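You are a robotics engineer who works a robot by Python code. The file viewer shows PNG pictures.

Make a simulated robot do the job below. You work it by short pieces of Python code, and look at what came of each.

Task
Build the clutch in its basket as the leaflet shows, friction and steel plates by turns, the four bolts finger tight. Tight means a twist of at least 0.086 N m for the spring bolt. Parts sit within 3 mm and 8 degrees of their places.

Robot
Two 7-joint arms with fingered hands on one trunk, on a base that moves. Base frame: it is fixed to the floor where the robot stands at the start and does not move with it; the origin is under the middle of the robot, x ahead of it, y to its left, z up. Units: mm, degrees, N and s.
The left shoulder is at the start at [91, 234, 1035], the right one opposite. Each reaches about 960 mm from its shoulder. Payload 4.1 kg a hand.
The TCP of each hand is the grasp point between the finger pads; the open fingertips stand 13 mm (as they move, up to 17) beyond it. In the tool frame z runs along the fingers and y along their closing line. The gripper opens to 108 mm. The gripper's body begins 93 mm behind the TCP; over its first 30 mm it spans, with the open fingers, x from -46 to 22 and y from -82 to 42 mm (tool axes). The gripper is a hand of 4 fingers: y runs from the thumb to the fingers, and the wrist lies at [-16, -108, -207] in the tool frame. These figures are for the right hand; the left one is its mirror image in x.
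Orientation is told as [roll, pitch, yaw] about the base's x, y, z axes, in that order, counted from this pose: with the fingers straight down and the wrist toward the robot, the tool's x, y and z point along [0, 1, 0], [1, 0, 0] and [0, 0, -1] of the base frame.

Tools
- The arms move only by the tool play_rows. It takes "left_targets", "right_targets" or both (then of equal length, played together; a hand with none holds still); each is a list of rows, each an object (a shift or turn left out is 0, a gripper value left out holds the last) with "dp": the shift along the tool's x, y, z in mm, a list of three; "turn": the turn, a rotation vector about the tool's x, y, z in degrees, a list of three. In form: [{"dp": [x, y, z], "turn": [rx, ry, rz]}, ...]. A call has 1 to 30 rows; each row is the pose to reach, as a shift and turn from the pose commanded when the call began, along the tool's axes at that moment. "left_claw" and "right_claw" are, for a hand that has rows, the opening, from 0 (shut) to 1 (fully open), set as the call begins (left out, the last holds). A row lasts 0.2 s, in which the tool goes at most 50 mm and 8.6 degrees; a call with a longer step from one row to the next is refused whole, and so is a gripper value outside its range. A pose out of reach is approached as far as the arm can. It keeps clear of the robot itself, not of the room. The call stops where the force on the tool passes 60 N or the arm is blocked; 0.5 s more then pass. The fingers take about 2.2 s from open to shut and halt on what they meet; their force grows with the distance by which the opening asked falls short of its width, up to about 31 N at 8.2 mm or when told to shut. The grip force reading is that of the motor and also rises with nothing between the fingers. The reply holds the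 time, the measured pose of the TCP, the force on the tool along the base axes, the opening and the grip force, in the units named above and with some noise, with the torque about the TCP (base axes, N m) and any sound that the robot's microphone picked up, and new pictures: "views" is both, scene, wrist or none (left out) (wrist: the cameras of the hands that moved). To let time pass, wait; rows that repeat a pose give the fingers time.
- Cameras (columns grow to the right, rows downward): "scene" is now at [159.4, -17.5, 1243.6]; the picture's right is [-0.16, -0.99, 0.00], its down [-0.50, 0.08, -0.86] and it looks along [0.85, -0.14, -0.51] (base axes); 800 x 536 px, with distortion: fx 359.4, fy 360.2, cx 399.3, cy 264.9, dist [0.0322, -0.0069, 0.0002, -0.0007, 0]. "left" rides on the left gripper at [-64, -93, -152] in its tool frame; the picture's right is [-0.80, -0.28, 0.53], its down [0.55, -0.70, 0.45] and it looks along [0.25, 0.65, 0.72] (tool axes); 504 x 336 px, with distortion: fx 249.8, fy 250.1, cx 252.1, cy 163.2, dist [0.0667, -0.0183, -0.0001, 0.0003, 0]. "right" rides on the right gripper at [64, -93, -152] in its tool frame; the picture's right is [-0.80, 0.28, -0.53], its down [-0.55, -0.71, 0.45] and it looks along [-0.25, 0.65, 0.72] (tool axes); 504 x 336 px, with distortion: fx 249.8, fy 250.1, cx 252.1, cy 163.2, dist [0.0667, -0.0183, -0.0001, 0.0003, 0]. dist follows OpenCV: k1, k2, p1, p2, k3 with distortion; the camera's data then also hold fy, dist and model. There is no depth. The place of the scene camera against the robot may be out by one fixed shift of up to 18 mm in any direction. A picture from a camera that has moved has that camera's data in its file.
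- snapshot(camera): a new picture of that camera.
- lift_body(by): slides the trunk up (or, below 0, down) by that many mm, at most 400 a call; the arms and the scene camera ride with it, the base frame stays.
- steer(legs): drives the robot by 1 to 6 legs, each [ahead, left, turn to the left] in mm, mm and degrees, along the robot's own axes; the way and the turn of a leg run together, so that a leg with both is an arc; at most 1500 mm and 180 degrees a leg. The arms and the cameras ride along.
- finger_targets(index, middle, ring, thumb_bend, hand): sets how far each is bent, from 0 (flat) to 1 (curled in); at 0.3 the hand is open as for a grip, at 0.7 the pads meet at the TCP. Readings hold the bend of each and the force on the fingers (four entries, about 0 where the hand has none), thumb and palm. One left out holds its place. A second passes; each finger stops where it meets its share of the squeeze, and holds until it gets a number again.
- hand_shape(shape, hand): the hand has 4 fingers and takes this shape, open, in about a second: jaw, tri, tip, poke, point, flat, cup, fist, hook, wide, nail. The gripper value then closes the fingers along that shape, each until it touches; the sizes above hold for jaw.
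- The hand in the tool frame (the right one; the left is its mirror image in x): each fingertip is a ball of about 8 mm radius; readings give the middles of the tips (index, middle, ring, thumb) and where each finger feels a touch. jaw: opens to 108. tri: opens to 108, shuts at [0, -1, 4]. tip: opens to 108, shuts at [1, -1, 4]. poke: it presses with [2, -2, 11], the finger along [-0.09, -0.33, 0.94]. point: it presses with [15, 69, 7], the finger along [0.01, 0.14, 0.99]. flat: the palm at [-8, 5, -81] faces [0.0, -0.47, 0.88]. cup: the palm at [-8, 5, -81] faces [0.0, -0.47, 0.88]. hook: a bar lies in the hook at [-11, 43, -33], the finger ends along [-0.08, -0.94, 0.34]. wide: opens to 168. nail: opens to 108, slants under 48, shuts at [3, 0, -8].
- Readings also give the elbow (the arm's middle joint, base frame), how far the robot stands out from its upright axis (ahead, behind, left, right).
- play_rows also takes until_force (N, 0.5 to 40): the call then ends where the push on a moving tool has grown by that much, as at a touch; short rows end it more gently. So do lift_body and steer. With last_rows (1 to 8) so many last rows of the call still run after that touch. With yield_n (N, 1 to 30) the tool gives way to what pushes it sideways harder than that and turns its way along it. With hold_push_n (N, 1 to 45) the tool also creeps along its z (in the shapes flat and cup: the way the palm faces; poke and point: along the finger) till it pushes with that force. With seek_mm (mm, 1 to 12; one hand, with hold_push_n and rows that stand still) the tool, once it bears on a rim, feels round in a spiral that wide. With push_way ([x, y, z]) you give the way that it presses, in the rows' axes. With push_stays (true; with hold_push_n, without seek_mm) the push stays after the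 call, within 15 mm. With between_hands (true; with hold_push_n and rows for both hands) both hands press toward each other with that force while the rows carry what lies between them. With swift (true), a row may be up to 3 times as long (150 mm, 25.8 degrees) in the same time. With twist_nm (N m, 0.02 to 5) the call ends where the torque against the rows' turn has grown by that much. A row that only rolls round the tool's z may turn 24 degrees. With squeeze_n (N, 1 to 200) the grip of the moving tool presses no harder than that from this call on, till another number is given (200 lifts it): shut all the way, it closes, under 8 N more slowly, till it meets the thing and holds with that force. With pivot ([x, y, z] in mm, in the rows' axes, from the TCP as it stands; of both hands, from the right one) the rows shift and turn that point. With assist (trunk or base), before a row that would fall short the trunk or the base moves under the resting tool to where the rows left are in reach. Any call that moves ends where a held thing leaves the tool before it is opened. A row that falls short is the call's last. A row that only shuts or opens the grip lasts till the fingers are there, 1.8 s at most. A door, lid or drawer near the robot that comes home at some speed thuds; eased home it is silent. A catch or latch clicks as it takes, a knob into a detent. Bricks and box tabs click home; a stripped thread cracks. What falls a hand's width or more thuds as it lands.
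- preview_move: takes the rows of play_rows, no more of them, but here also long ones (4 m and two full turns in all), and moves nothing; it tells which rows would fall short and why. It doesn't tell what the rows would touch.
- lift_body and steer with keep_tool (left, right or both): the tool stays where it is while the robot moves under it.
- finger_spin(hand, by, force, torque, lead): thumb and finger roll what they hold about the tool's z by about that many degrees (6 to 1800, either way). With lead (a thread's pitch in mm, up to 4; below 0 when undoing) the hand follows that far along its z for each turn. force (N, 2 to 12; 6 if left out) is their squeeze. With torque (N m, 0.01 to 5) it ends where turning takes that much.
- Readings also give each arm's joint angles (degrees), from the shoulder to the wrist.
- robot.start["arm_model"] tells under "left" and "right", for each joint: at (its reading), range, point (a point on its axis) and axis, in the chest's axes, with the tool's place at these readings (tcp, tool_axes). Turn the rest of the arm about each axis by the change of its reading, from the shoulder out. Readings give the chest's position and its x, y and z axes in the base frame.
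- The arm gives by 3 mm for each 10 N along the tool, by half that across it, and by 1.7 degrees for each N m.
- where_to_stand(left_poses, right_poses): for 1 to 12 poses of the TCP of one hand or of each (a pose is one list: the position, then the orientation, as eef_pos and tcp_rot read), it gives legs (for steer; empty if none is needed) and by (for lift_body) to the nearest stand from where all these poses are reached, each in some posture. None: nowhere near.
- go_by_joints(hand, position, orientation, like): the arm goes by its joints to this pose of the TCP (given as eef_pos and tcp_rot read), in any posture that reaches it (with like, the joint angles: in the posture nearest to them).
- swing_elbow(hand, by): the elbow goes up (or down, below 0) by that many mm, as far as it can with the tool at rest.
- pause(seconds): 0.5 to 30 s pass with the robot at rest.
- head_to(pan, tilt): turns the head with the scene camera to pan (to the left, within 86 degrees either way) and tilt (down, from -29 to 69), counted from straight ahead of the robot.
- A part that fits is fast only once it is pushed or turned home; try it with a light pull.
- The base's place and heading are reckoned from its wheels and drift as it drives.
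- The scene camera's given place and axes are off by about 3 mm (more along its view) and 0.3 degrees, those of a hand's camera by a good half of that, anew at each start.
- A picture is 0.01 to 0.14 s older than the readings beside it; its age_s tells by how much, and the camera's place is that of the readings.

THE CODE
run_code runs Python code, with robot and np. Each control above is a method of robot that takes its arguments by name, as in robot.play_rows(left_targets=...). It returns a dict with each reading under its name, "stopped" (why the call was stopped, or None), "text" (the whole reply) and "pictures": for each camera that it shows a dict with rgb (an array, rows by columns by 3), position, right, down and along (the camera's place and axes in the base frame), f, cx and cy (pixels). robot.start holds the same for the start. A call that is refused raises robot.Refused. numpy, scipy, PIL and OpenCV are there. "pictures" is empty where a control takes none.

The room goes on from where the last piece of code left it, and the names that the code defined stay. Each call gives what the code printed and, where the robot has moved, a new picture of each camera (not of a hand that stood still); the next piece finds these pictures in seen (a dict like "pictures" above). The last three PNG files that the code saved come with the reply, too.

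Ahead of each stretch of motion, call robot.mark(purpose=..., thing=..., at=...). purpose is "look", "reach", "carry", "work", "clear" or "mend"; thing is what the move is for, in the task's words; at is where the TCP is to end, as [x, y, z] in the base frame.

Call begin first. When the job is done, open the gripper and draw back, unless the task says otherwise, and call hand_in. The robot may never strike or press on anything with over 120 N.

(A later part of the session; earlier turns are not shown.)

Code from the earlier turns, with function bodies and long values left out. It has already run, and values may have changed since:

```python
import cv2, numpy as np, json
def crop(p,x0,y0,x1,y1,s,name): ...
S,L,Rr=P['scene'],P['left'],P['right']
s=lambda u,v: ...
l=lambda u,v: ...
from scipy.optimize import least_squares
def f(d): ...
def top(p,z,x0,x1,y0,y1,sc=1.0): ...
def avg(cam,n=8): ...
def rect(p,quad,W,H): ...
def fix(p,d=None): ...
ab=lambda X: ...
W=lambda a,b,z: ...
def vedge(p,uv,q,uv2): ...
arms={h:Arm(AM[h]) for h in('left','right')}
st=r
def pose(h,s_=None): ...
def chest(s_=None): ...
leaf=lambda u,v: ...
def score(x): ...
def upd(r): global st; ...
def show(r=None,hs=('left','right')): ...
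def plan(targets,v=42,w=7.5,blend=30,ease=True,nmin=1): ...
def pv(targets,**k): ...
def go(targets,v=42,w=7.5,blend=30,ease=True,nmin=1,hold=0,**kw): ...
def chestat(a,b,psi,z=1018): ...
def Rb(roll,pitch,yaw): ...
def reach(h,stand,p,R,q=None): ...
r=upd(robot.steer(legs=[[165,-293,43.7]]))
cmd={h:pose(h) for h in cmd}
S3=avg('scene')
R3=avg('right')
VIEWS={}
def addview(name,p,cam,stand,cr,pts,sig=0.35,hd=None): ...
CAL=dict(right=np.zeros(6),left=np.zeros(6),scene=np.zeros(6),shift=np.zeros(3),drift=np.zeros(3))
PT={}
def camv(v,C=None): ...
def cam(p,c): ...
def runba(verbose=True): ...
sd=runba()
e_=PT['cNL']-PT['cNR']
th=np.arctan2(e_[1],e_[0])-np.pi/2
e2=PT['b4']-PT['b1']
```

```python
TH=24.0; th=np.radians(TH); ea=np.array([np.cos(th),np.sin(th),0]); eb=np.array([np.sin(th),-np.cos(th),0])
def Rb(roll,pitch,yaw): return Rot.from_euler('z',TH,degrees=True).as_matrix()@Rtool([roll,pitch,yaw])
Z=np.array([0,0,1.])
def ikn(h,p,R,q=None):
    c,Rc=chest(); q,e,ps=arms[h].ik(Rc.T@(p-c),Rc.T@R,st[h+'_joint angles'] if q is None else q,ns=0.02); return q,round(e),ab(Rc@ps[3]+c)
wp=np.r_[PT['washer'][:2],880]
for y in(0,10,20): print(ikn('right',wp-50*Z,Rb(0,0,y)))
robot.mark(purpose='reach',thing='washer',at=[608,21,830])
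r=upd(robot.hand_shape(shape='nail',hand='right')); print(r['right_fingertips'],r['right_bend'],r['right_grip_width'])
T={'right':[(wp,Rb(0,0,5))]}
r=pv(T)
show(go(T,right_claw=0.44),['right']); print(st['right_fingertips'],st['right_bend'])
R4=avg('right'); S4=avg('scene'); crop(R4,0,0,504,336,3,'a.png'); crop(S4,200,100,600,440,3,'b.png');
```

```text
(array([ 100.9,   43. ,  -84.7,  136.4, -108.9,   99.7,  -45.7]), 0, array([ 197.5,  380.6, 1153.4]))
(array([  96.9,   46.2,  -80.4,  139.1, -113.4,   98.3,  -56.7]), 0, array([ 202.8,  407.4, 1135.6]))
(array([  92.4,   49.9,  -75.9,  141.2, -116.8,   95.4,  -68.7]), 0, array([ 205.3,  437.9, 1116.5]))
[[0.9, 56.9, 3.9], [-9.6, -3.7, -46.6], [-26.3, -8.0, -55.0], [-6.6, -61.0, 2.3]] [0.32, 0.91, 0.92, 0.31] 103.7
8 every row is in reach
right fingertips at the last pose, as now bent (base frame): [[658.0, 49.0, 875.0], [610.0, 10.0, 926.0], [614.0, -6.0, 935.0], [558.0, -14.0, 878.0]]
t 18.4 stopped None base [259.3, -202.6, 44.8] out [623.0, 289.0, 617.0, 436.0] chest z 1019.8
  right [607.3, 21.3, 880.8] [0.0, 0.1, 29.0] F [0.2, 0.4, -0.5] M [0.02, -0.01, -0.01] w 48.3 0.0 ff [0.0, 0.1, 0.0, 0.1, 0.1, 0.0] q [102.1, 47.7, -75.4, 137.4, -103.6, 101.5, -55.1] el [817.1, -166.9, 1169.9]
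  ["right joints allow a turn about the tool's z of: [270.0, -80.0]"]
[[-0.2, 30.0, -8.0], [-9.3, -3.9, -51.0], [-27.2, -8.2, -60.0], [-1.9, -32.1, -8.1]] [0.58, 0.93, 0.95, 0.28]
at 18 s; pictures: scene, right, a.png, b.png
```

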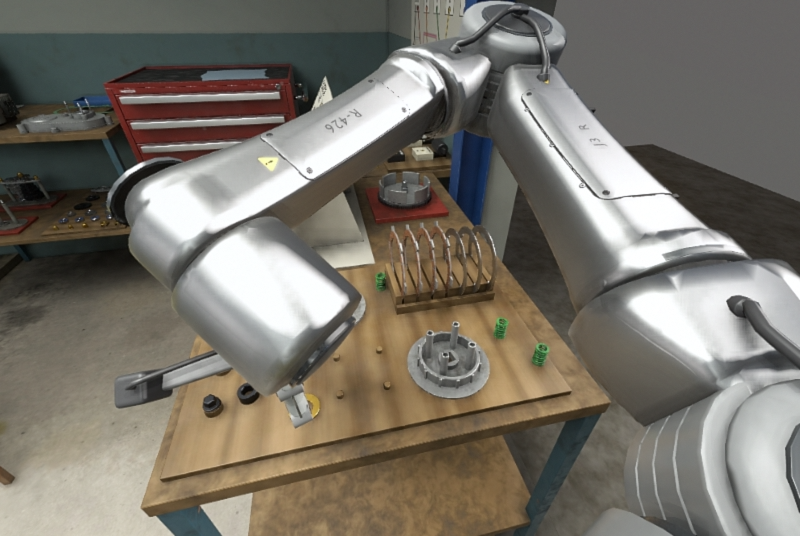

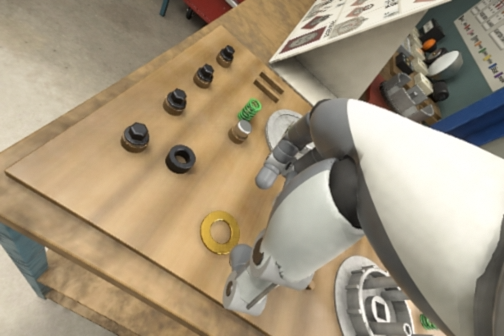

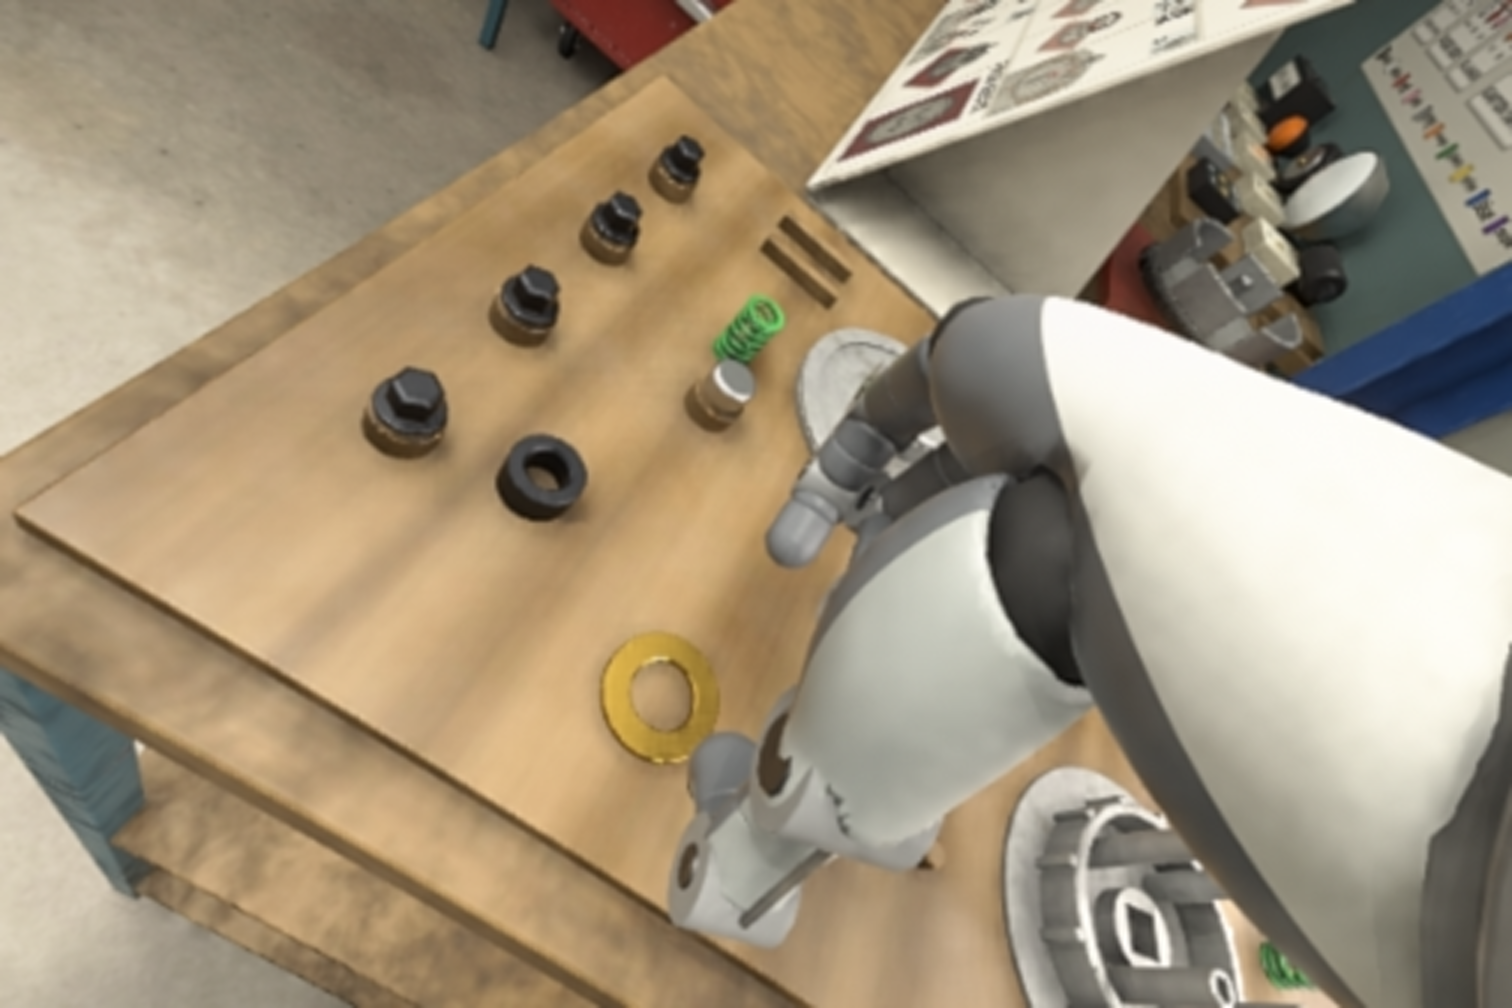

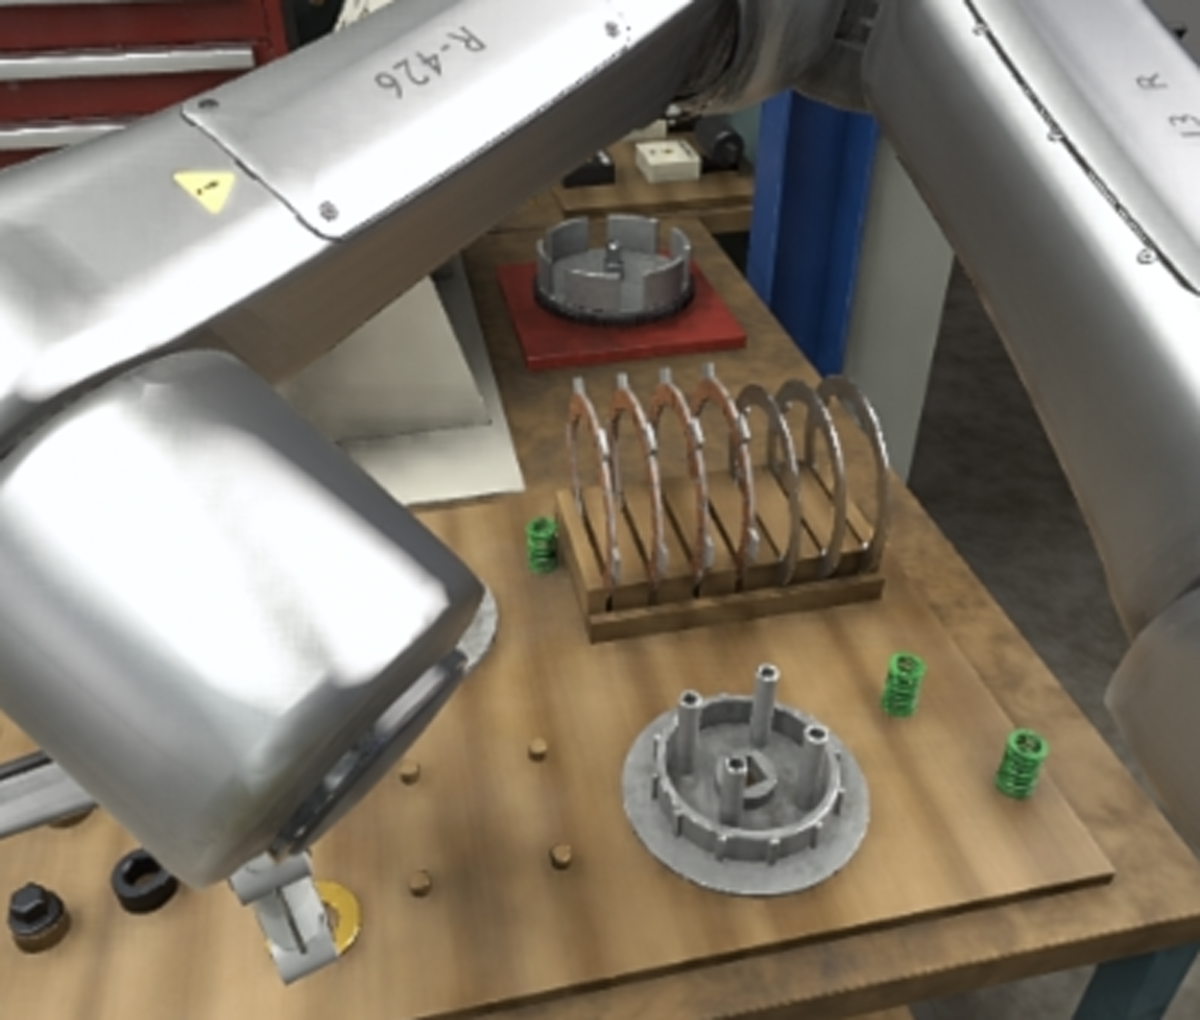

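```python
open('/workdir/fit.py','w').write('''
import numpy as np, cv2
from PIL import Image
from scipy.ndimage import map_coordinates, gaussian_filter1d
from scipy.optimize import least_squares
from h import *
def circ(c,r,n=72,R=None,a0=0,a1=360):
    t=np.radians(np.linspace(a0,a1,n,endpoint=(a1-a0)%360!=0)); P=np.c_[np.cos(t),np.sin(t),0*t]*r
    return np.array(c,float)+(P if R is None else P@R.T)
def samp(im,uv): return np.stack([map_coordinates(im[...,k],[uv[...,1],uv[...,0]],order=3,mode='nearest') for k in range(3)],-1)
def edges(p,X,T,rad=2.5,minG=6,wv=None,mask=None):
    """X points, T tangents (3D); returns uv of edges, normals, strength. wv: colour weights, signed gradient along normal"""
    uv=proj(p,X);t=proj(p,X+0.05*T)-uv;t/=np.linalg.norm(t,axis=1)[:,None];n=np.c_[t[:,1],-t[:,0]]
    s=np.arange(-rad-.5,rad+.51,0.1);im=p['rgb'].astype(float)
    pr=sum(samp(im,uv[:,None]+s[None,:,None]*n[:,None]+k*t[:,None]) for k in(-.7,0,.7))/3
    g=gaussian_filter1d(pr,3,axis=1,order=1)*10
    G=np.linalg.norm(g,axis=2) if wv is None else g@np.array(wv,float)
    i=G[:,5:-5].argmax(1)+5;gm=G[np.arange(len(G)),i];ok=(gm>minG)&(i>5)&(i<len(s)-6)
    H,W_=im.shape[:2];ok&=(uv[:,0]>2)&(uv[:,0]<W_-3)&(uv[:,1]>2)&(uv[:,1]<H-3)
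    if mask is not None: ok&=~mask[np.clip(uv[:,1].astype(int),0,H-1),np.clip(uv[:,0].astype(int),0,W_-1)].astype(bool)
    return uv+s[i][:,None]*n,n,ok
def tang(X):
    T=np.gradient(X,axis=0);return T/np.linalg.norm(T,axis=1)[:,None]
def fitm(model,x0,rads=(3,2,1.3),prior=None,minG=6,verbose=True,fs=0.3):
    """model(x)-> list of (cam, points[,colour weights[,mask]])"""
    x=np.array(x0,float)
    for rad in rads:
        E=[edges(m[0],m[1],tang(m[1]),rad,minG,*m[2:]) for m in model(x)]
        def f(y):
            o=[((proj(m[0],m[1])-e)*n).sum(1)[ok] for m,(e,n,ok) in zip(model(y),E)]
            return np.concatenate(o+([fs*(y-x0)/np.array(prior)] if prior is not None else []))
        so=least_squares(f,x,loss='cauchy',f_scale=fs);x=so.x
    if verbose:
        r=so.fun;sd=np.sqrt(np.diag(np.linalg.pinv(so.jac.T@so.jac)))*max(np.median(np.abs(r))*1.5,0.1)*2
        print('fit',np.round(x,2).tolist(),'sd',np.round(sd,2).tolist(),'n',[int(e[2].sum()) for e in E],'med',round(float(np.median(np.abs(r))),2))
    return x
def overlay(p,curves,box=None,s=8,name=None,pad=15,dots=True):
    uvs=[proj(p,c) for c in curves]
    if box is None:
        a=np.concatenate(uvs);H,W_=p['rgb'].shape[:2];box=(max(0,int(a[:,0].min()-pad)),max(0,int(a[:,1].min()-pad)),min(W_,int(a[:,0].max()+pad)),min(H,int(a[:,1].max()+pad)))
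    im=crop(p,*box,s).copy();cols=[(255,0,0),(0,255,0),(0,120,255),(255,0,255),(0,255,255),(255,140,0)]
    for i,uv in enumerate(uvs):
        q=(uv-box[:2]+.5)*s-.5
        for u,v in q:
            if abs(u)<1e4 and abs(v)<1e4: cv2.circle(im,(int(round(u*4)),int(round(v*4))),6,cols[i%6],-1,cv2.LINE_AA,2)
    if name: Image.fromarray(im).save(name)
    return im
def tile(ims,name,axis=1):
    H=max(i.shape[0] for i in ims);W_=max(i.shape[1] for i in ims)
    ims=[np.pad(i,((0,H-i.shape[0] if axis==1 else 4),(0,W_-i.shape[1] if axis==0 else 4),(0,0))) for i in ims]
    Image.fromarray(np.concatenate(ims,axis)).save(name)
''')
from fit import *
def avg(c,n=8):
    ps=[robot.snapshot(camera=c)['pictures'][c] for i in range(n)]
    p=dict(ps[-1]); p['rgb']=np.clip(np.mean([q['rgb'].astype(float) for q in ps],0)+.5,0,255).astype(np.uint8)
    for k in('position','right','down','along'): p[k]=np.mean([q[k] for q in ps],0)
    p['spread']=np.std([q['position'] for q in ps],0); return p
addview('R4',R4,'right',2,(0,0,3),dict(washer=(660,695),b1=(416,386),b2=(538,281),b3=(625,205),b4=(688,148),nut=(547,464),push=(735,380),sA=(764,315),cNL=(14,516),cFL=(665,75),P4=(1221,988)),0.45)
sd=runba()
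for k in('washer','cNL','cFL','cNR','pC','nut'): print(k,PT[k],ab(PT[k]),sd[k])
c4=cam(R4,'right');c3=cam(R3,'right');cs=cam(S3,'scene')
mod=lambda x:[(c,circ(x[:3],rr)) for c in(c4,c3,cs) for rr in x[3:5]]
x=fitm(mod,np.r_[PT['washer'],20,11.5],rads=(2,1.5,1.2))
p_,R_=pose('right'); tips=np.array(st['right_fingertips'])@R_.T+p_
def ball(c,X,r=8):
    d=X-c['position'];d/=np.linalg.norm(d);u=np.cross(d,[0,0,1.]);u/=np.linalg.norm(u);return circ(X,r,36,np.c_[u,np.cross(d,u),d])
tile([overlay(c4,[circ(x[:3],x[3]),circ(x[:3],x[4]),ball(c4,tips[0]),ball(c4,tips[3])],s=8),overlay(c3,[circ(x[:3],x[3]),circ(x[:3],x[4])],s=8)],'a.png')
```

```text
right [0.53, -1.1, -0.69, 0.06, 0.04, 0.1]
left [1.41, 0.95, -1.36, -0.08, 0.09, 0.07]
scene [1.43, 3.39, -14.74, 0.35, 0.15, 0.18]
shift [2.64, 2.27, -13.01]
drift [-5.08, -0.42, 0.49]
sd right [0.92, 1.07, 1.28, 0.1, 0.09, 0.09] left [1.18, 1.03, 1.37, 0.12, 0.12, 0.11]
R3 rms 0.25 []
S3 rms 0.18 []
S rms 0.29 []
L rms 0.26 []
Rr rms 0.32 [('redNR', [0.1, 1.1])]
R4 rms 0.57 [('cNL', [-0.1, -1.5]), ('nut', [0.0, 1.8])]
washer [608.3  21.  831.3] [ 75.3 154.9 831.3] [0.9 0.9 1.6]
cNL [507.3 134.6 827. ] [ 29.2  10.1 827. ] [1.  1.  1.7]
cFL [797.4 263.5 829.6] [346.6  10.3 829.6] [1.4 1.3 1.9]
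cNR [ 702.9 -302.6  826.6] [ 30.1 489.  826.6] [2.6 1.9 3.4]
pC [633.8 -15.7 834.6] [ 83.6 198.8 834.6] [0.9 1.  1.6]
nut [611.9  95.3 841. ] [108.8  88.5 841. ] [0.9 0.9 1.6]
fit [608.73, 21.27, 832.1, 18.79, 10.69] sd [0.15, 0.14, 0.35, 0.13, 0.13] n [72, 71, 72, 72, 72, 72] med 0.28
at 18 s; pictures: a.png
```

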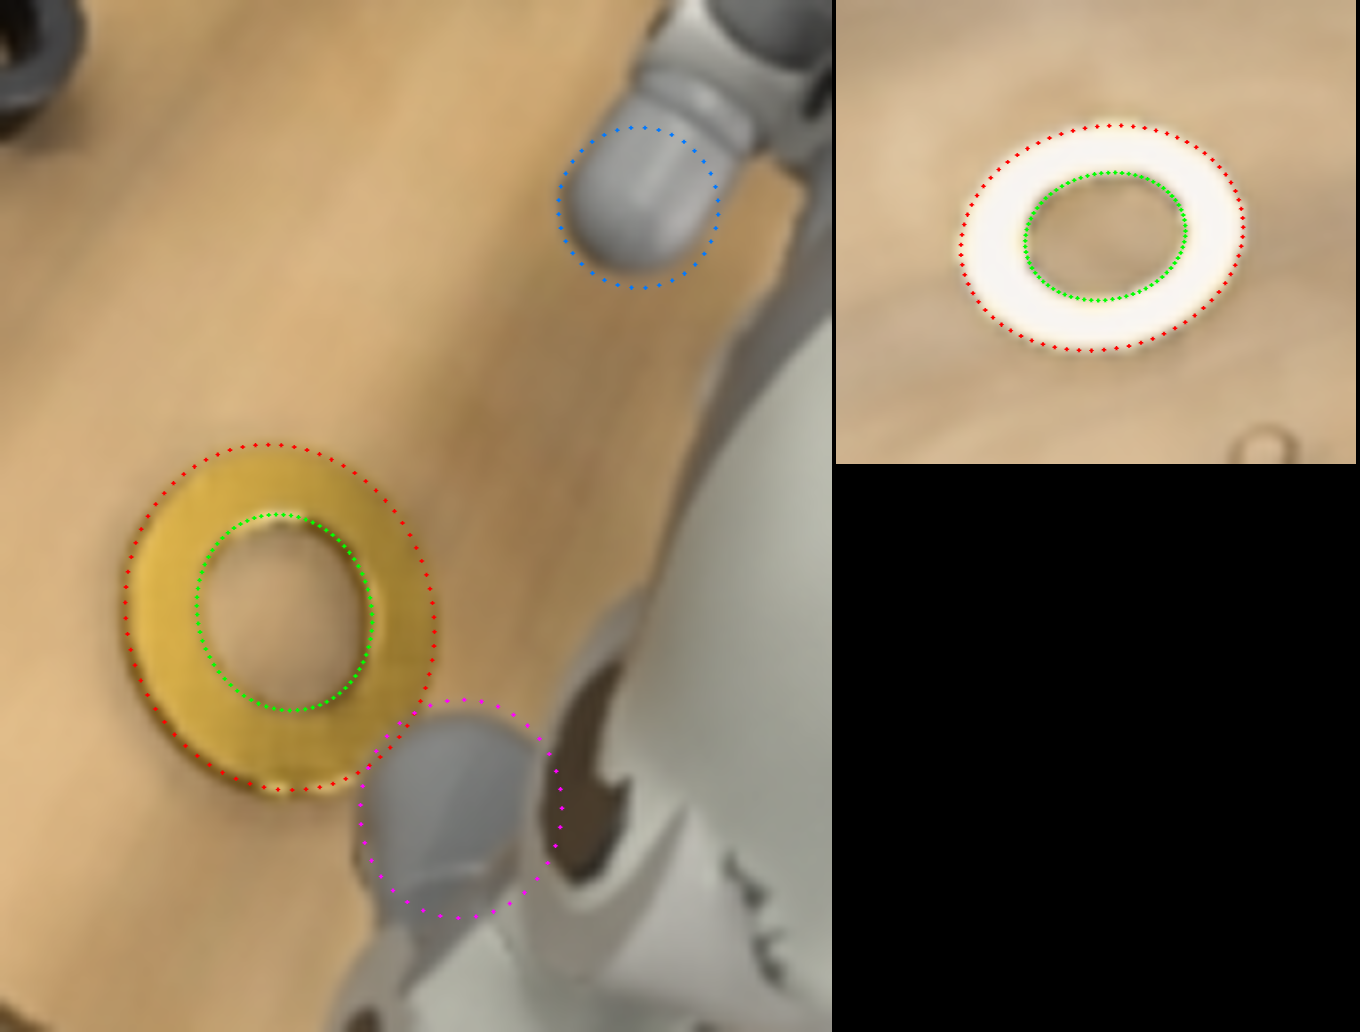

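```python
r=robot.snapshot(camera='right'); print([k for k in r.keys()])
def meas(h,n=6):
    rs=[robot.snapshot(camera=h) for i in range(n)]
    if h+'_eef_pos' not in rs[0]: return pose(h)
    return np.mean([x[h+'_eef_pos'] for x in rs],0),Rot.from_matrix(np.array([Rtool(x[h+'_tcp_rot']) for x in rs])).mean().as_matrix()
def comp(h,p,R):
    pm,Rm=meas(h); pc,Rc=cmd[h]; return np.array(p)+(pc-pm),(Rc@Rm.T)@R
print(cmd['right'][0],meas('right')[0])
Rw=Rb(0,0,5); pw=np.array([608.6,21.2,836.5])+Rw@np.array([0.8,1.0,0])
robot.mark(purpose='reach',thing='washer',at=pw.round().tolist())
show(go({'right':[comp('right',pw,Rw)]},v=22),['right'])
R5=avg('right',4); c5=cam(R5,'right')
x5=fitm(lambda y:[(c5,circ(y[:3],rr)) for rr in (18.8,10.7)],x[:3],rads=(2,1.5,1.2))
overlay(c5,[circ(x5[:3],18.8),circ(x5[:3],10.7)],s=10,pad=30,name='a.png');
```

```text
['stopped', 'text', 'taken', 'pictures']
[608.5  21.1 880. ] [607.3  21.3 880.8]
t 19.6 stopped None base [259.3, -202.5, 44.8] out [623.0, 289.0, 617.0, 427.0] chest z 1020.3
  right [609.1, 23.9, 835.1] [0.1, 0.1, 29.2] F [-0.2, -0.2, 0.0] M [0.01, 0.02, 0.04] w 48.2 0.0 ff [0.0, 0.0, 0.0, 0.0, 0.1, 0.0] q [100.5, 44.7, -82.9, 138.0, -110.2, 98.4, -50.6] el [815.6, -150.4, 1155.6]
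  ["right joints allow a turn about the tool's z of: [260.0, -80.0]"]
fit [611.02, 21.64, 830.48] sd [0.93, 0.2, 1.32] n [66, 66] med 0.31
at 20 s; pictures: scene, right, a.png
```

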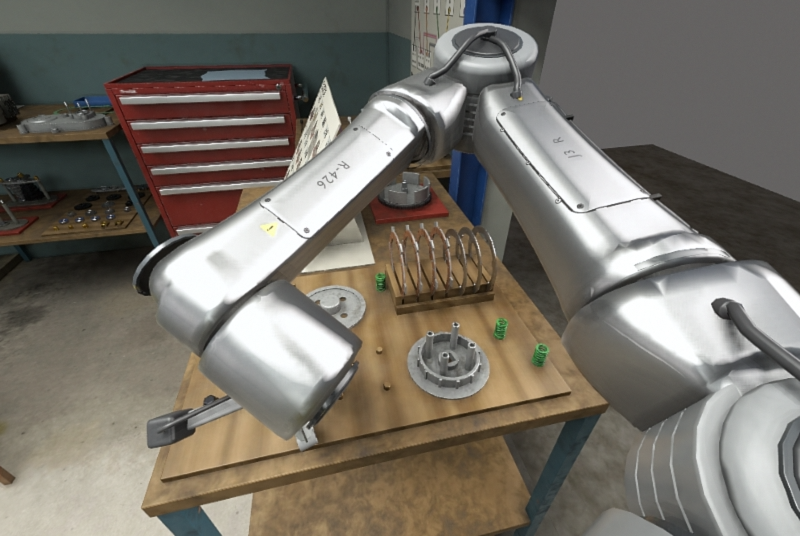

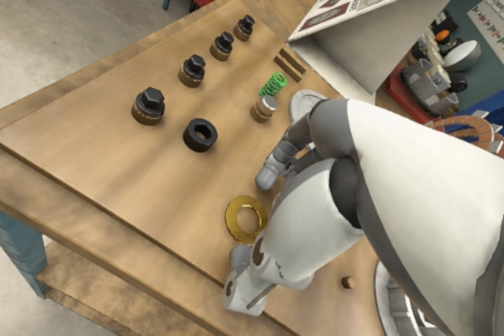

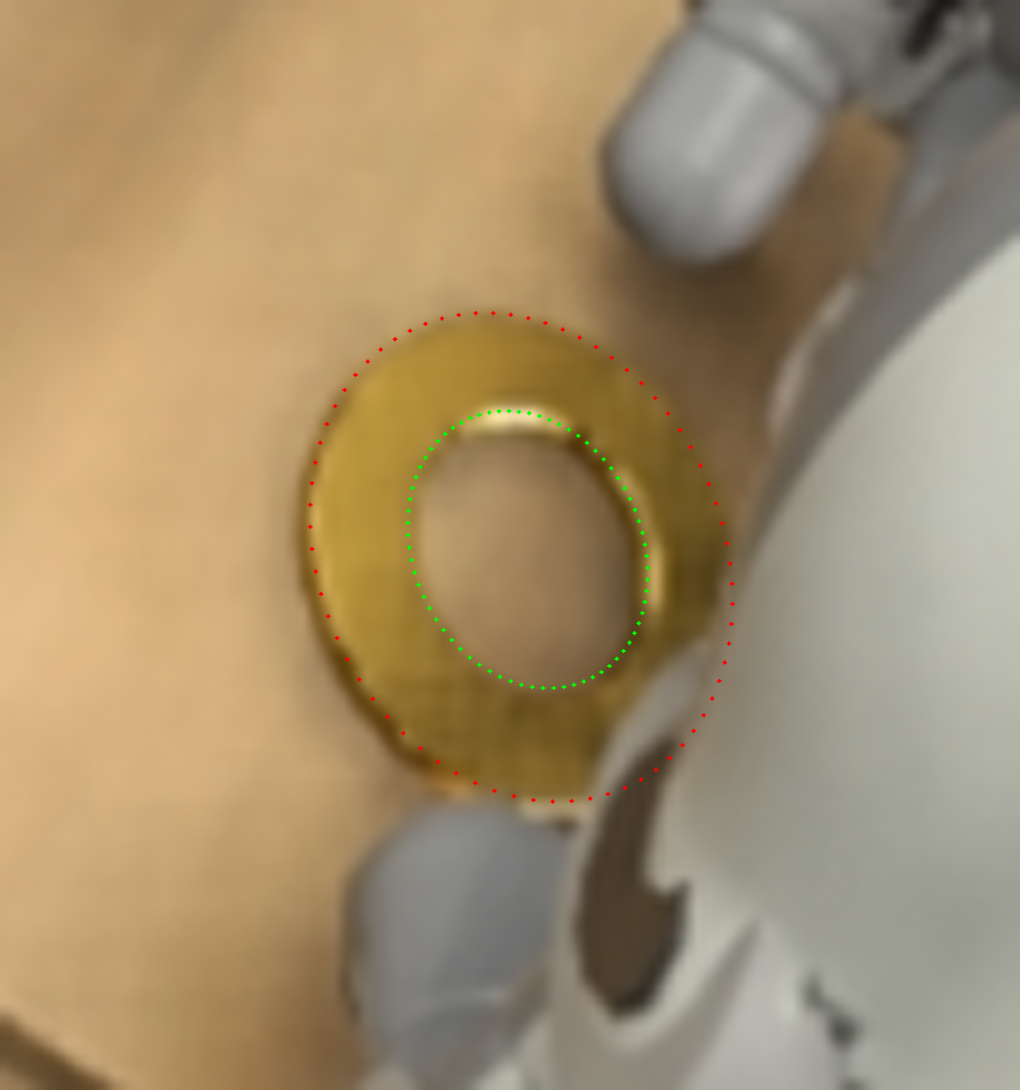

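```python
def mount(h,pairs):
    t=np.mean([R.T@(p['position']-q) for p,(q,R) in pairs],0); A=np.mean([Rof(p)@R for p,(q,R) in pairs],0); u,_,v=np.linalg.svd(A); return t,u@v
r0=robot.start
for h in('right','left'): print(h,mount(h,[(r0['pictures'][h],pose(h,r0))]))
print(np.round(mount('right',[(R5,pose('right'))])[0],2),R5['spread'])
def raw(h,rows,**kw):
    p0,R0_=cmd[h]
    r=upd(robot.play_rows(**{h+'_targets':rows},**kw))
    l=rows[-1]; cmd[h]=(p0+R0_@np.array(l.get('dp',[0,0,0]),float),R0_@Rot.from_rotvec(np.radians(l.get('turn',[0,0,0]))).as_matrix())
    if r['stopped'] or 'hold_push_n' in kw or 'yield_n' in kw: cmd[h]=pose(h)
    return r
def fing(h='right'): print('  tips',st[h+'_fingertips'],'bend',st[h+'_bend'],[(k,v) for k,v in st.items() if k.startswith(h) and 'touch' in k])
r=raw('right',[dict(dp=[-1.4,0,0])]*4,hold_push_n=3); show(r,['right']); fing()
```

```text
right (array([  64.1,  -93.6, -150.8]), array([[-0.8,  0.3, -0.5],
       [-0.5, -0.7,  0.4],
       [-0.2,  0.6,  0.7]]))
left (array([ -63.4,  -91.9, -151.7]), array([[-0.8, -0.3,  0.5],
       [ 0.5, -0.7,  0.4],
       [ 0.3,  0.7,  0.7]]))
[  64.9  -94.  -151.9] [0. 0. 0.]
t 20.7 stopped None base [259.3, -202.5, 44.8] out [623.0, 289.0, 617.0, 429.0] chest z 1020.3
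  right [609.4, 22.8, 831.1] [0.1, 0.1, 29.2] F [-0.7, -0.1, -0.1] M [-0.01, -0.01, -0.02] w 48.2 0.0 ff [0.0, 0.0, 0.0, 0.0, 0.1, 0.0] q [100.1, 44.8, -83.3, 138.2, -110.9, 98.4, -50.6] el [816.6, -144.9, 1151.4]
  ["right joints allow a turn about the tool's z of: [260.0, -80.0]"]
  tips [[-0.2, 30.0, -8.0], [-9.3, -3.9, -51.0], [-27.2, -8.2, -60.0], [-2.1, -32.3, -9.3]] bend [0.59, 0.93, 0.95, 0.29] []
at 21 s; pictures: scene, right
```

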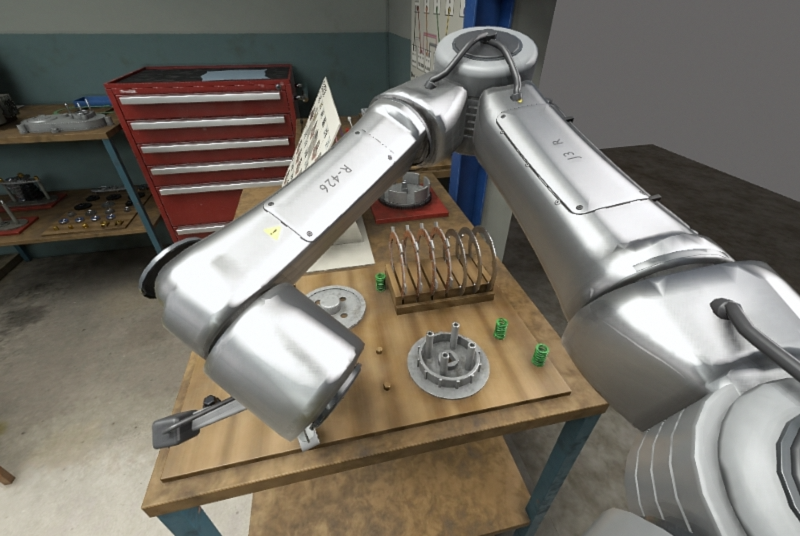

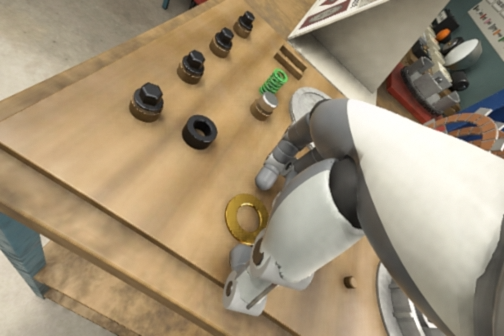

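```python
print(st['text'])
r=raw('right',[dict(dp=[0,0,0])]*6,hold_push_n=3); print(r['text'])
```

```text
t: 20.7
left_eef_pos: [487.3, 329.0, 1051.2]
left_tcp_rot: [0.2, -0.1, 29.8]
left_contact_force: [-1.0, -0.4, -1.0]
left_mean force: [0.13, -0.29, -0.24]
left_moment: [0.04, -0.05, -0.01]
left_grip_width: 107.8
left_finger_force: 0.0
left_shape: jaw
left_bend: [0.3, 0.3, 0.3, 0.3]
left_finger forces: [0.1, 0.0, 0.0, 0.0, 0.0, 0.0]
left_fingertips: [[-9.4, 61.4, 3.9], [9.6, 61.6, 3.9], [27.8, 61.8, -0.2], [7.2, -60.6, 2.0]]
left_joint angles: [79.0, 76.3, -38.9, 133.1, 86.5, -89.5, 61.1]
left_elbow: [90.4, 395.9, 1118.7]
right_eef_pos: [609.4, 22.8, 831.1]
right_tcp_rot: [0.1, 0.1, 29.2]
right_contact_force: [-0.7, -0.1, -0.1]
right_mean force: [0.17, -0.33, -0.04]
right_moment: [-0.01, -0.01, -0.02]
right_grip_width: 48.2
right_finger_force: 0.0
right_shape: nail
right_bend: [0.59, 0.93, 0.95, 0.29]
right_finger forces: [0.0, 0.0, 0.0, 0.0, 0.1, 0.0]
right_fingertips: [[-0.2, 30.0, -8.0], [-9.3, -3.9, -51.0], [-27.2, -8.2, -60.0], [-2.1, -32.3, -9.3]]
right_joint angles: [100.1, 44.8, -83.3, 138.2, -110.9, 98.4, -50.6]
right_elbow: [816.6, -144.9, 1151.4]
right joints allow a turn about the tool's z of: [260.0, -80.0]
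trunk travel left (down, up): [-527.0, 413.0]
robot x, y, heading: [259.3, -202.5, 44.8]
stands out: [623.0, 289.0, 617.0, 429.0]
chest position: [256.7, -198.9, 1020.3]
chest axes: [[0.7107, 0.7035, -0.0038], [-0.7035, 0.7107, -0.0008], [0.0021, 0.0032, 1.0]]
head pan, tilt: [-32.9, 35.9]
t: 22.4
left_eef_pos: [487.1, 329.0, 1051.2]
left_tcp_rot: [0.2, -0.1, 29.8]
left_contact_force: [0.7, 0.0, -0.7]
left_mean force: [0.08, 0.03, 0.05]
left_moment: [0.0, 0.02, 0.0]
left_grip_width: 107.8
left_finger_force: 0.1
left_shape: jaw
left_bend: [0.3, 0.3, 0.3, 0.3]
left_finger forces: [0.0, 0.0, 0.1, 0.0, 0.0, 0.0]
left_fingertips: [[-9.4, 61.4, 3.9], [9.6, 61.6, 3.9], [27.8, 61.8, -0.2], [7.2, -60.6, 2.0]]
left_joint angles: [79.0, 76.3, -38.9, 133.1, 86.5, -89.5, 61.1]
left_elbow: [90.4, 395.9, 1118.7]
right_eef_pos: [611.0, 22.5, 830.8]
right_tcp_rot: [0.2, 0.0, 29.2]
right_contact_force: [0.6, 0.0, 3.2]
right_mean force: [-0.08, 0.28, 2.13]
right_moment: [0.09, -0.07, -0.02]
right_grip_width: 47.3
right_finger_force: 0.1
right_shape: nail
right_bend: [0.59, 0.93, 0.95, 0.31]
right_finger forces: [3.0, 0.1, 0.1, 0.0, 0.0, 0.1]
right_fingertips: [[-0.2, 30.0, -8.0], [-9.3, -3.9, -51.0], [-27.2, -8.2, -60.0], [-2.1, -32.3, -9.3]]
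right_touch: [[4.8, 29.0, 1.0], -, -, -]
right_joint angles: [99.9, 44.6, -83.4, 138.2, -111.2, 98.4, -50.4]
right_elbow: [816.4, -144.8, 1150.9]
right joints allow a turn about the tool's z of: [260.0, -80.0]
trunk travel left (down, up): [-527.0, 413.0]
robot x, y, heading: [259.3, -202.5, 44.8]
stands out: [623.0, 289.0, 617.0, 428.0]
chest position: [256.5, -199.0, 1020.3]
chest axes: [[0.7107, 0.7035, -0.0035], [-0.7035, 0.7107, -0.001], [0.0018, 0.0032, 1.0]]
head pan, tilt: [-32.9, 35.9]
at 22 s; pictures: scene
```

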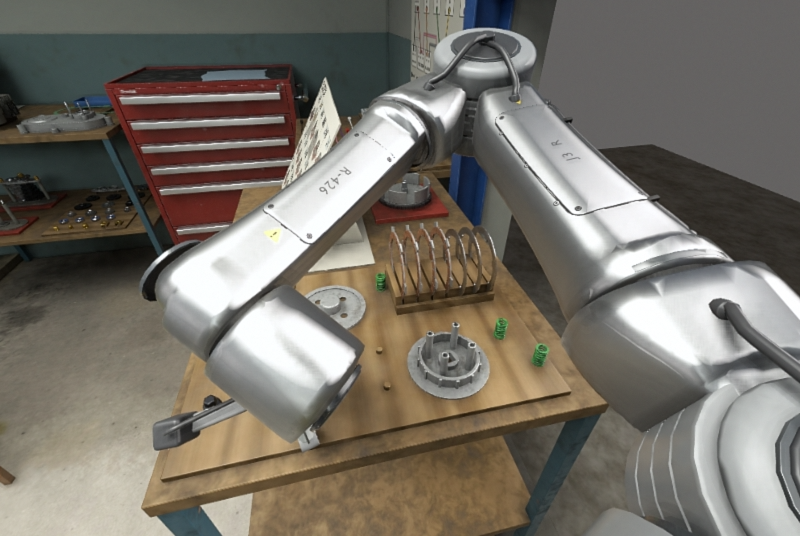

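```python
def show(r=None,hs=('right',)):
    r=r or st
    print('t',r['t'],'stopped',r['stopped'],'base',r['robot x, y, heading'],'chest z',r['chest position'][2])
    for h in hs:
        g=lambda k:r.get(h+'_'+k)
        print(' ',h,g('eef_pos'),g('tcp_rot'),'ab',ab(np.array(g('eef_pos'))),'F',g('contact_force'),'Fm',g('mean force'),'M',g('moment'),'w',g('grip_width'),g('finger_force'),'ff',g('finger forces'))
        print('    tips',g('fingertips'),'touch',g('touch'),'q',g('joint angles'),'el',ab(np.array(g('elbow'))))
    ex=[l for l in r['text'].split('\n') if not l.startswith(('left_','right_','t:','trunk tr','robot x','stands','chest','head pan'))]
    if ex: print(' ',ex)
r=raw('right',[dict(dp=[0,0,0])]*2,hold_push_n=3,squeeze_n=5,right_claw=0); show(r)
Rp=avg('right',3); crop(Rp,190,140,310,290,7,'a.png');
```

```text
t 24.1 stopped None base [259.3, -202.5, 44.8] chest z 1020.3
  right [611.0, 22.1, 830.5] [0.1, 0.1, 29.2] ab [ 78.2 155.  830.5] F [1.2, -0.1, 2.9] Fm [0.77, 0.3, 2.74] M [-0.01, 0.03, -0.02] w 30.1 4.9 ff [5.2, 0.1, 0.0, 0.1, 4.6, 0.0]
    tips [[2.6, 21.7, -8.6], [-8.9, -4.0, -57.2], [-26.4, -8.1, -65.2], [-0.3, -23.9, -8.9]] touch [[0.0, 19.7, -1.0], None, None, [-2.8, -19.1, -0.8]] q [99.9, 44.7, -83.5, 138.2, -111.2, 98.4, -50.4] el [ 198.   391.  1150.9]
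  ["right joints allow a turn about the tool's z of: [260.0, -80.0]"]
at 24 s; pictures: scene, right, a.png
```

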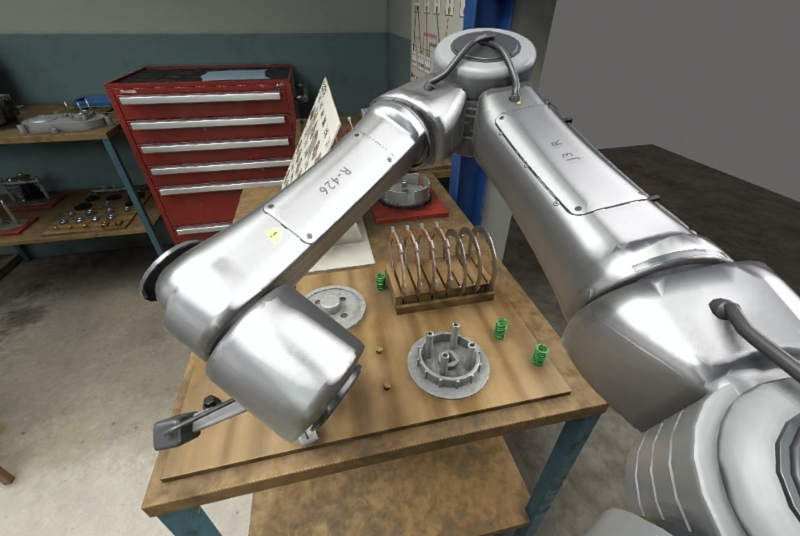

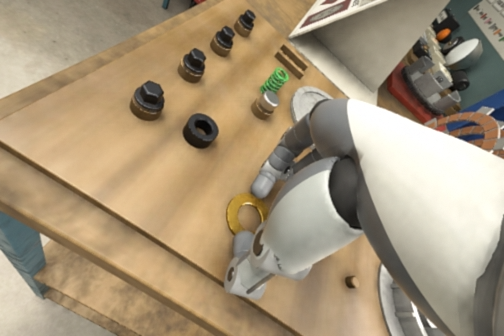

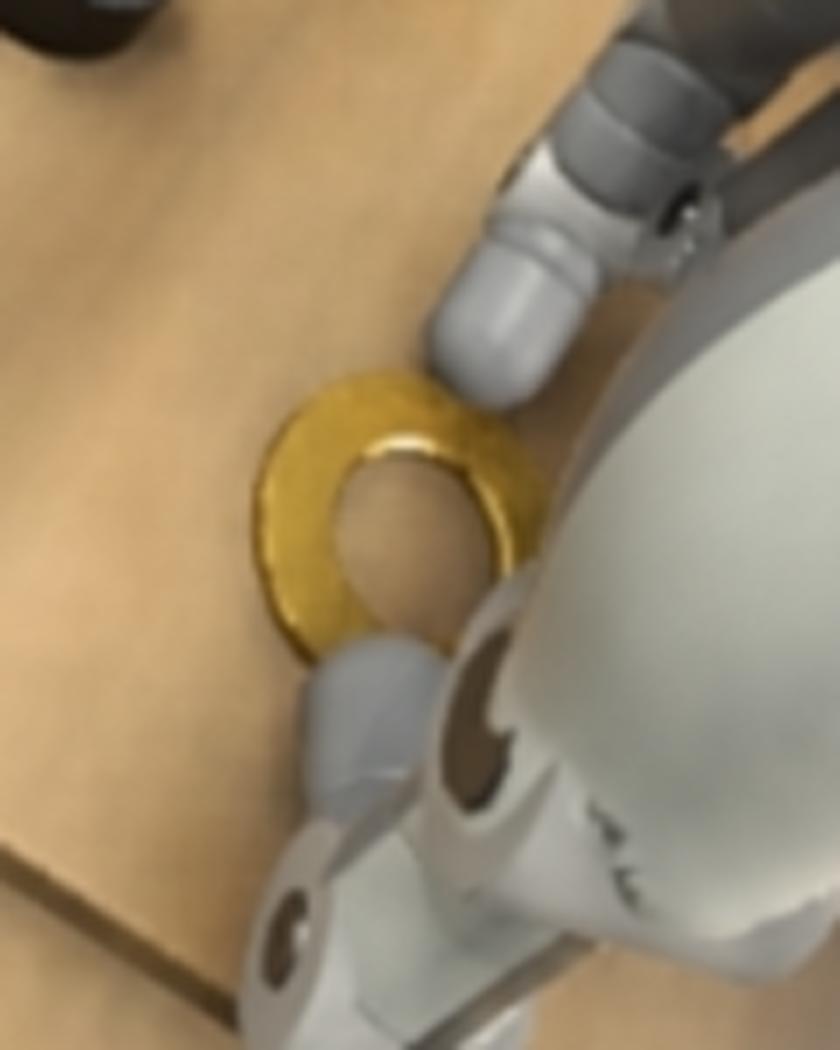

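```python
robot.mark(purpose='carry',thing='washer',at=[1150,0,850])
r=raw('right',[dict(dp=[0,0,-d]) for d in(4,12,20,28,36)]); show(r)
Rp=avg('right',4); crop(Rp,190,140,310,290,7,'a.png');
def tcam(p,h='right'):
    # calibrated camera expressed in the tool frame
    t,A=CAM[h]; q=dict(p); q['position']=t.copy(); q['right'],q['down'],q['along']=A; return corr(q,CAL[h])
ct=tcam(Rp); xw=fitm(lambda y:[(ct,circ(y[:3],rr,R=Rot.from_rotvec(np.radians([y[3],y[4],0])).as_matrix())) for rr in (18.8,10.7)],[-1,0,-1.5,0,0],prior=[3,3,1,10,10])
```

```text
t 25.6 stopped None base [259.3, -202.5, 44.8] chest z 1020.3
  right [609.7, 21.6, 864.9] [0.1, 0.1, 29.2] ab [ 76.8 154.9 864.9] F [-0.2, -1.0, -0.3] Fm None M [-0.03, 0.02, -0.02] w 29.9 3.1 ff [2.7, 0.0, 0.0, 0.0, 2.7, 0.0]
    tips [[1.3, 22.3, -8.0], [-9.4, -2.6, -57.8], [-26.9, -6.3, -67.1], [-0.3, -23.9, -8.9]] touch [[-2.6, 19.1, -0.3], None, None, [-4.1, -18.3, -1.9]] q [103.1, 47.4, -80.0, 137.8, -105.7, 98.4, -53.3] el [ 190.   406.  1175.4]
  ["right joints allow a turn about the tool's z of: [270.0, -80.0]"]
fit [-1.3, -0.51, -1.15, -2.51, -0.86] sd [0.72, 1.22, 1.92, 1.76, 1.88] n [51, 65] med 0.25
at 26 s; pictures: scene, right, a.png
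```

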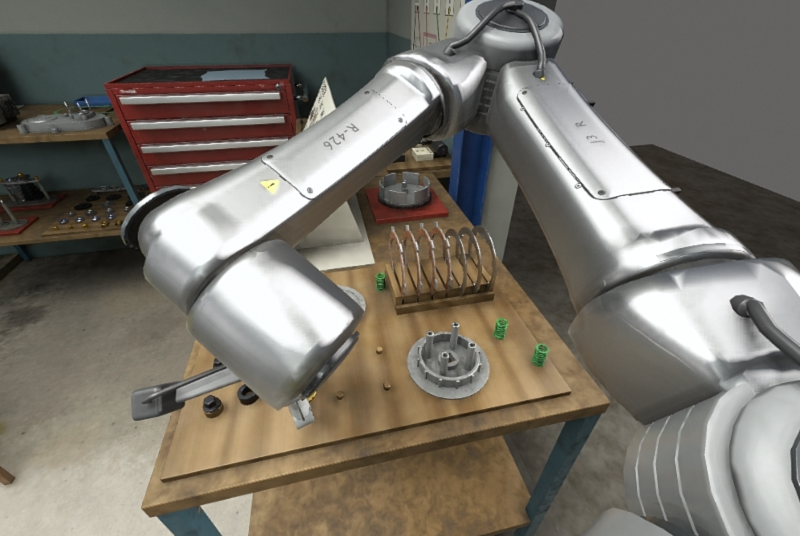

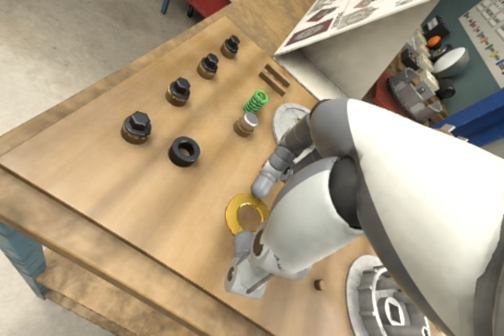

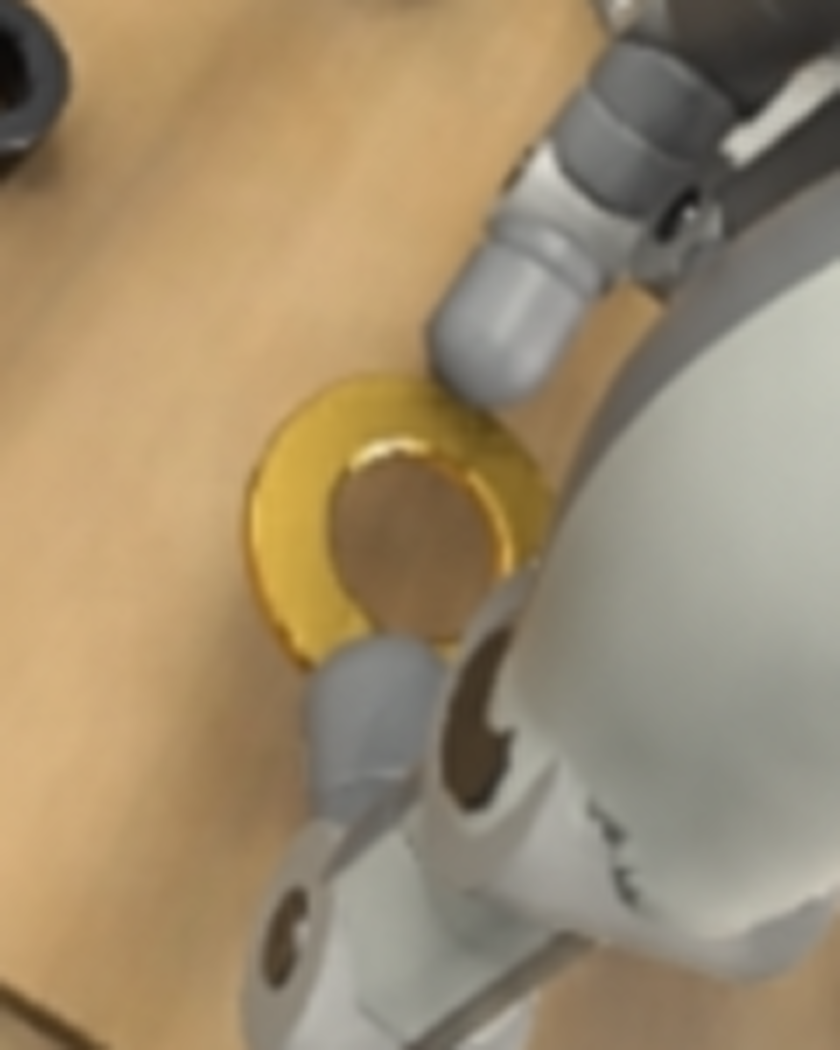

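```python
cs4=cam(S4,'scene'); c4=cam(R4,'right'); c3=cam(R3,'right'); cS=camv(VIEWS['S']); cRr=camv(VIEWS['Rr']); cL=camv(VIEWS['L']); cs=cam(S3,'scene')
X,e=tri((cs4,*un(613,244,200,100,3)),(c4,*un(1245,281,0,0,3)),(cS,*un(545,366,200,100,4)));print('shaft top',X,ab(X),e)
X,e=tri((cs,325,76.5),(c3,484,81),(cS,304,140.4));print('leaf top',ab(X),e)
X,e=tri((cs,*un(735,95,150,260,6)),(c4,*un(808,187,0,0,3)),(c3,*un(1203,255,0,70,5)));print('leaf bot',ab(X),e)
X,e=tri((cs,*un(1345,20,150,260,6)),(cRr,*un(735,212,0,0,5)),(cL,*un(736,255,150,0,4)));print('leaf back',ab(X),e)
# top tabs of the friction plates
tabs_s=[(163,390),(235,380),(307,374),(379,366)]; tabs_r=[(849,115),(917,150),(980,184),(1041,215)]; tabs_0=[(620,457),(660,447),(699,438),(737,428)]
for a_,b_,c_ in zip(tabs_s,tabs_r,tabs_0):
    X,e=tri((cs,*un(*a_,360,150,5)),(cRr,*un(*b_,0,0,5)),(cS,*un(*c_,200,100,4)));print('far tab',ab(X),e)
for n,uv in dict(rackNL=(183,818),rackNR=(668,745)).items(): print(n,ab(onz(cs,*un(*uv,360,150,5),830)))
for n,uv in dict(NL=(82,362),NR=(441,325)).items(): print('red',n,ab(onz(cs,*un(*uv,360,150,5),824)))
print('post',ab(vedge(cs,(452,180),cS,(366.5,180))),ab(vedge(cs,(484,200),cS,(396,200))))
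crop(S4,360,160,460,225,12,'a.png'); crop(R4,360,55,450,135,12,'b.png');
```

```text
shaft top [1206.7   11.5  878.6] [618.1 407.  878.6] [0.9, 1.3, 1.9]
leaf top [ 347.7  239.7 1135.3] [15.1, 32.6, 45.1]
leaf bot [368.3  98.8 824.7] [1.3, 2.0, 0.9]
leaf back [369.  288.5 822.8] [0.6, 1.4, 0.8]
far tab [296.5 311.7 938.7] [0.1, 0.1, 0.0]
far tab [295.7 335.7 939.5] [0.4, 0.3, 0.1]
far tab [293.9 359.3 940. ] [0.3, 0.4, 0.2]
far tab [292.4 383.1 941.1] [0.2, 0.5, 0.5]
rackNL [213.4 300.2 830. ]
rackNR [213.1 466.4 830. ]
red NL [525.5 319.2 824. ]
red NR [524.4 492.4 824. ]
post [746.4 581.3 812.7] [657.8 647.8 783.5]
at 26 s; pictures: a.png, b.png
```

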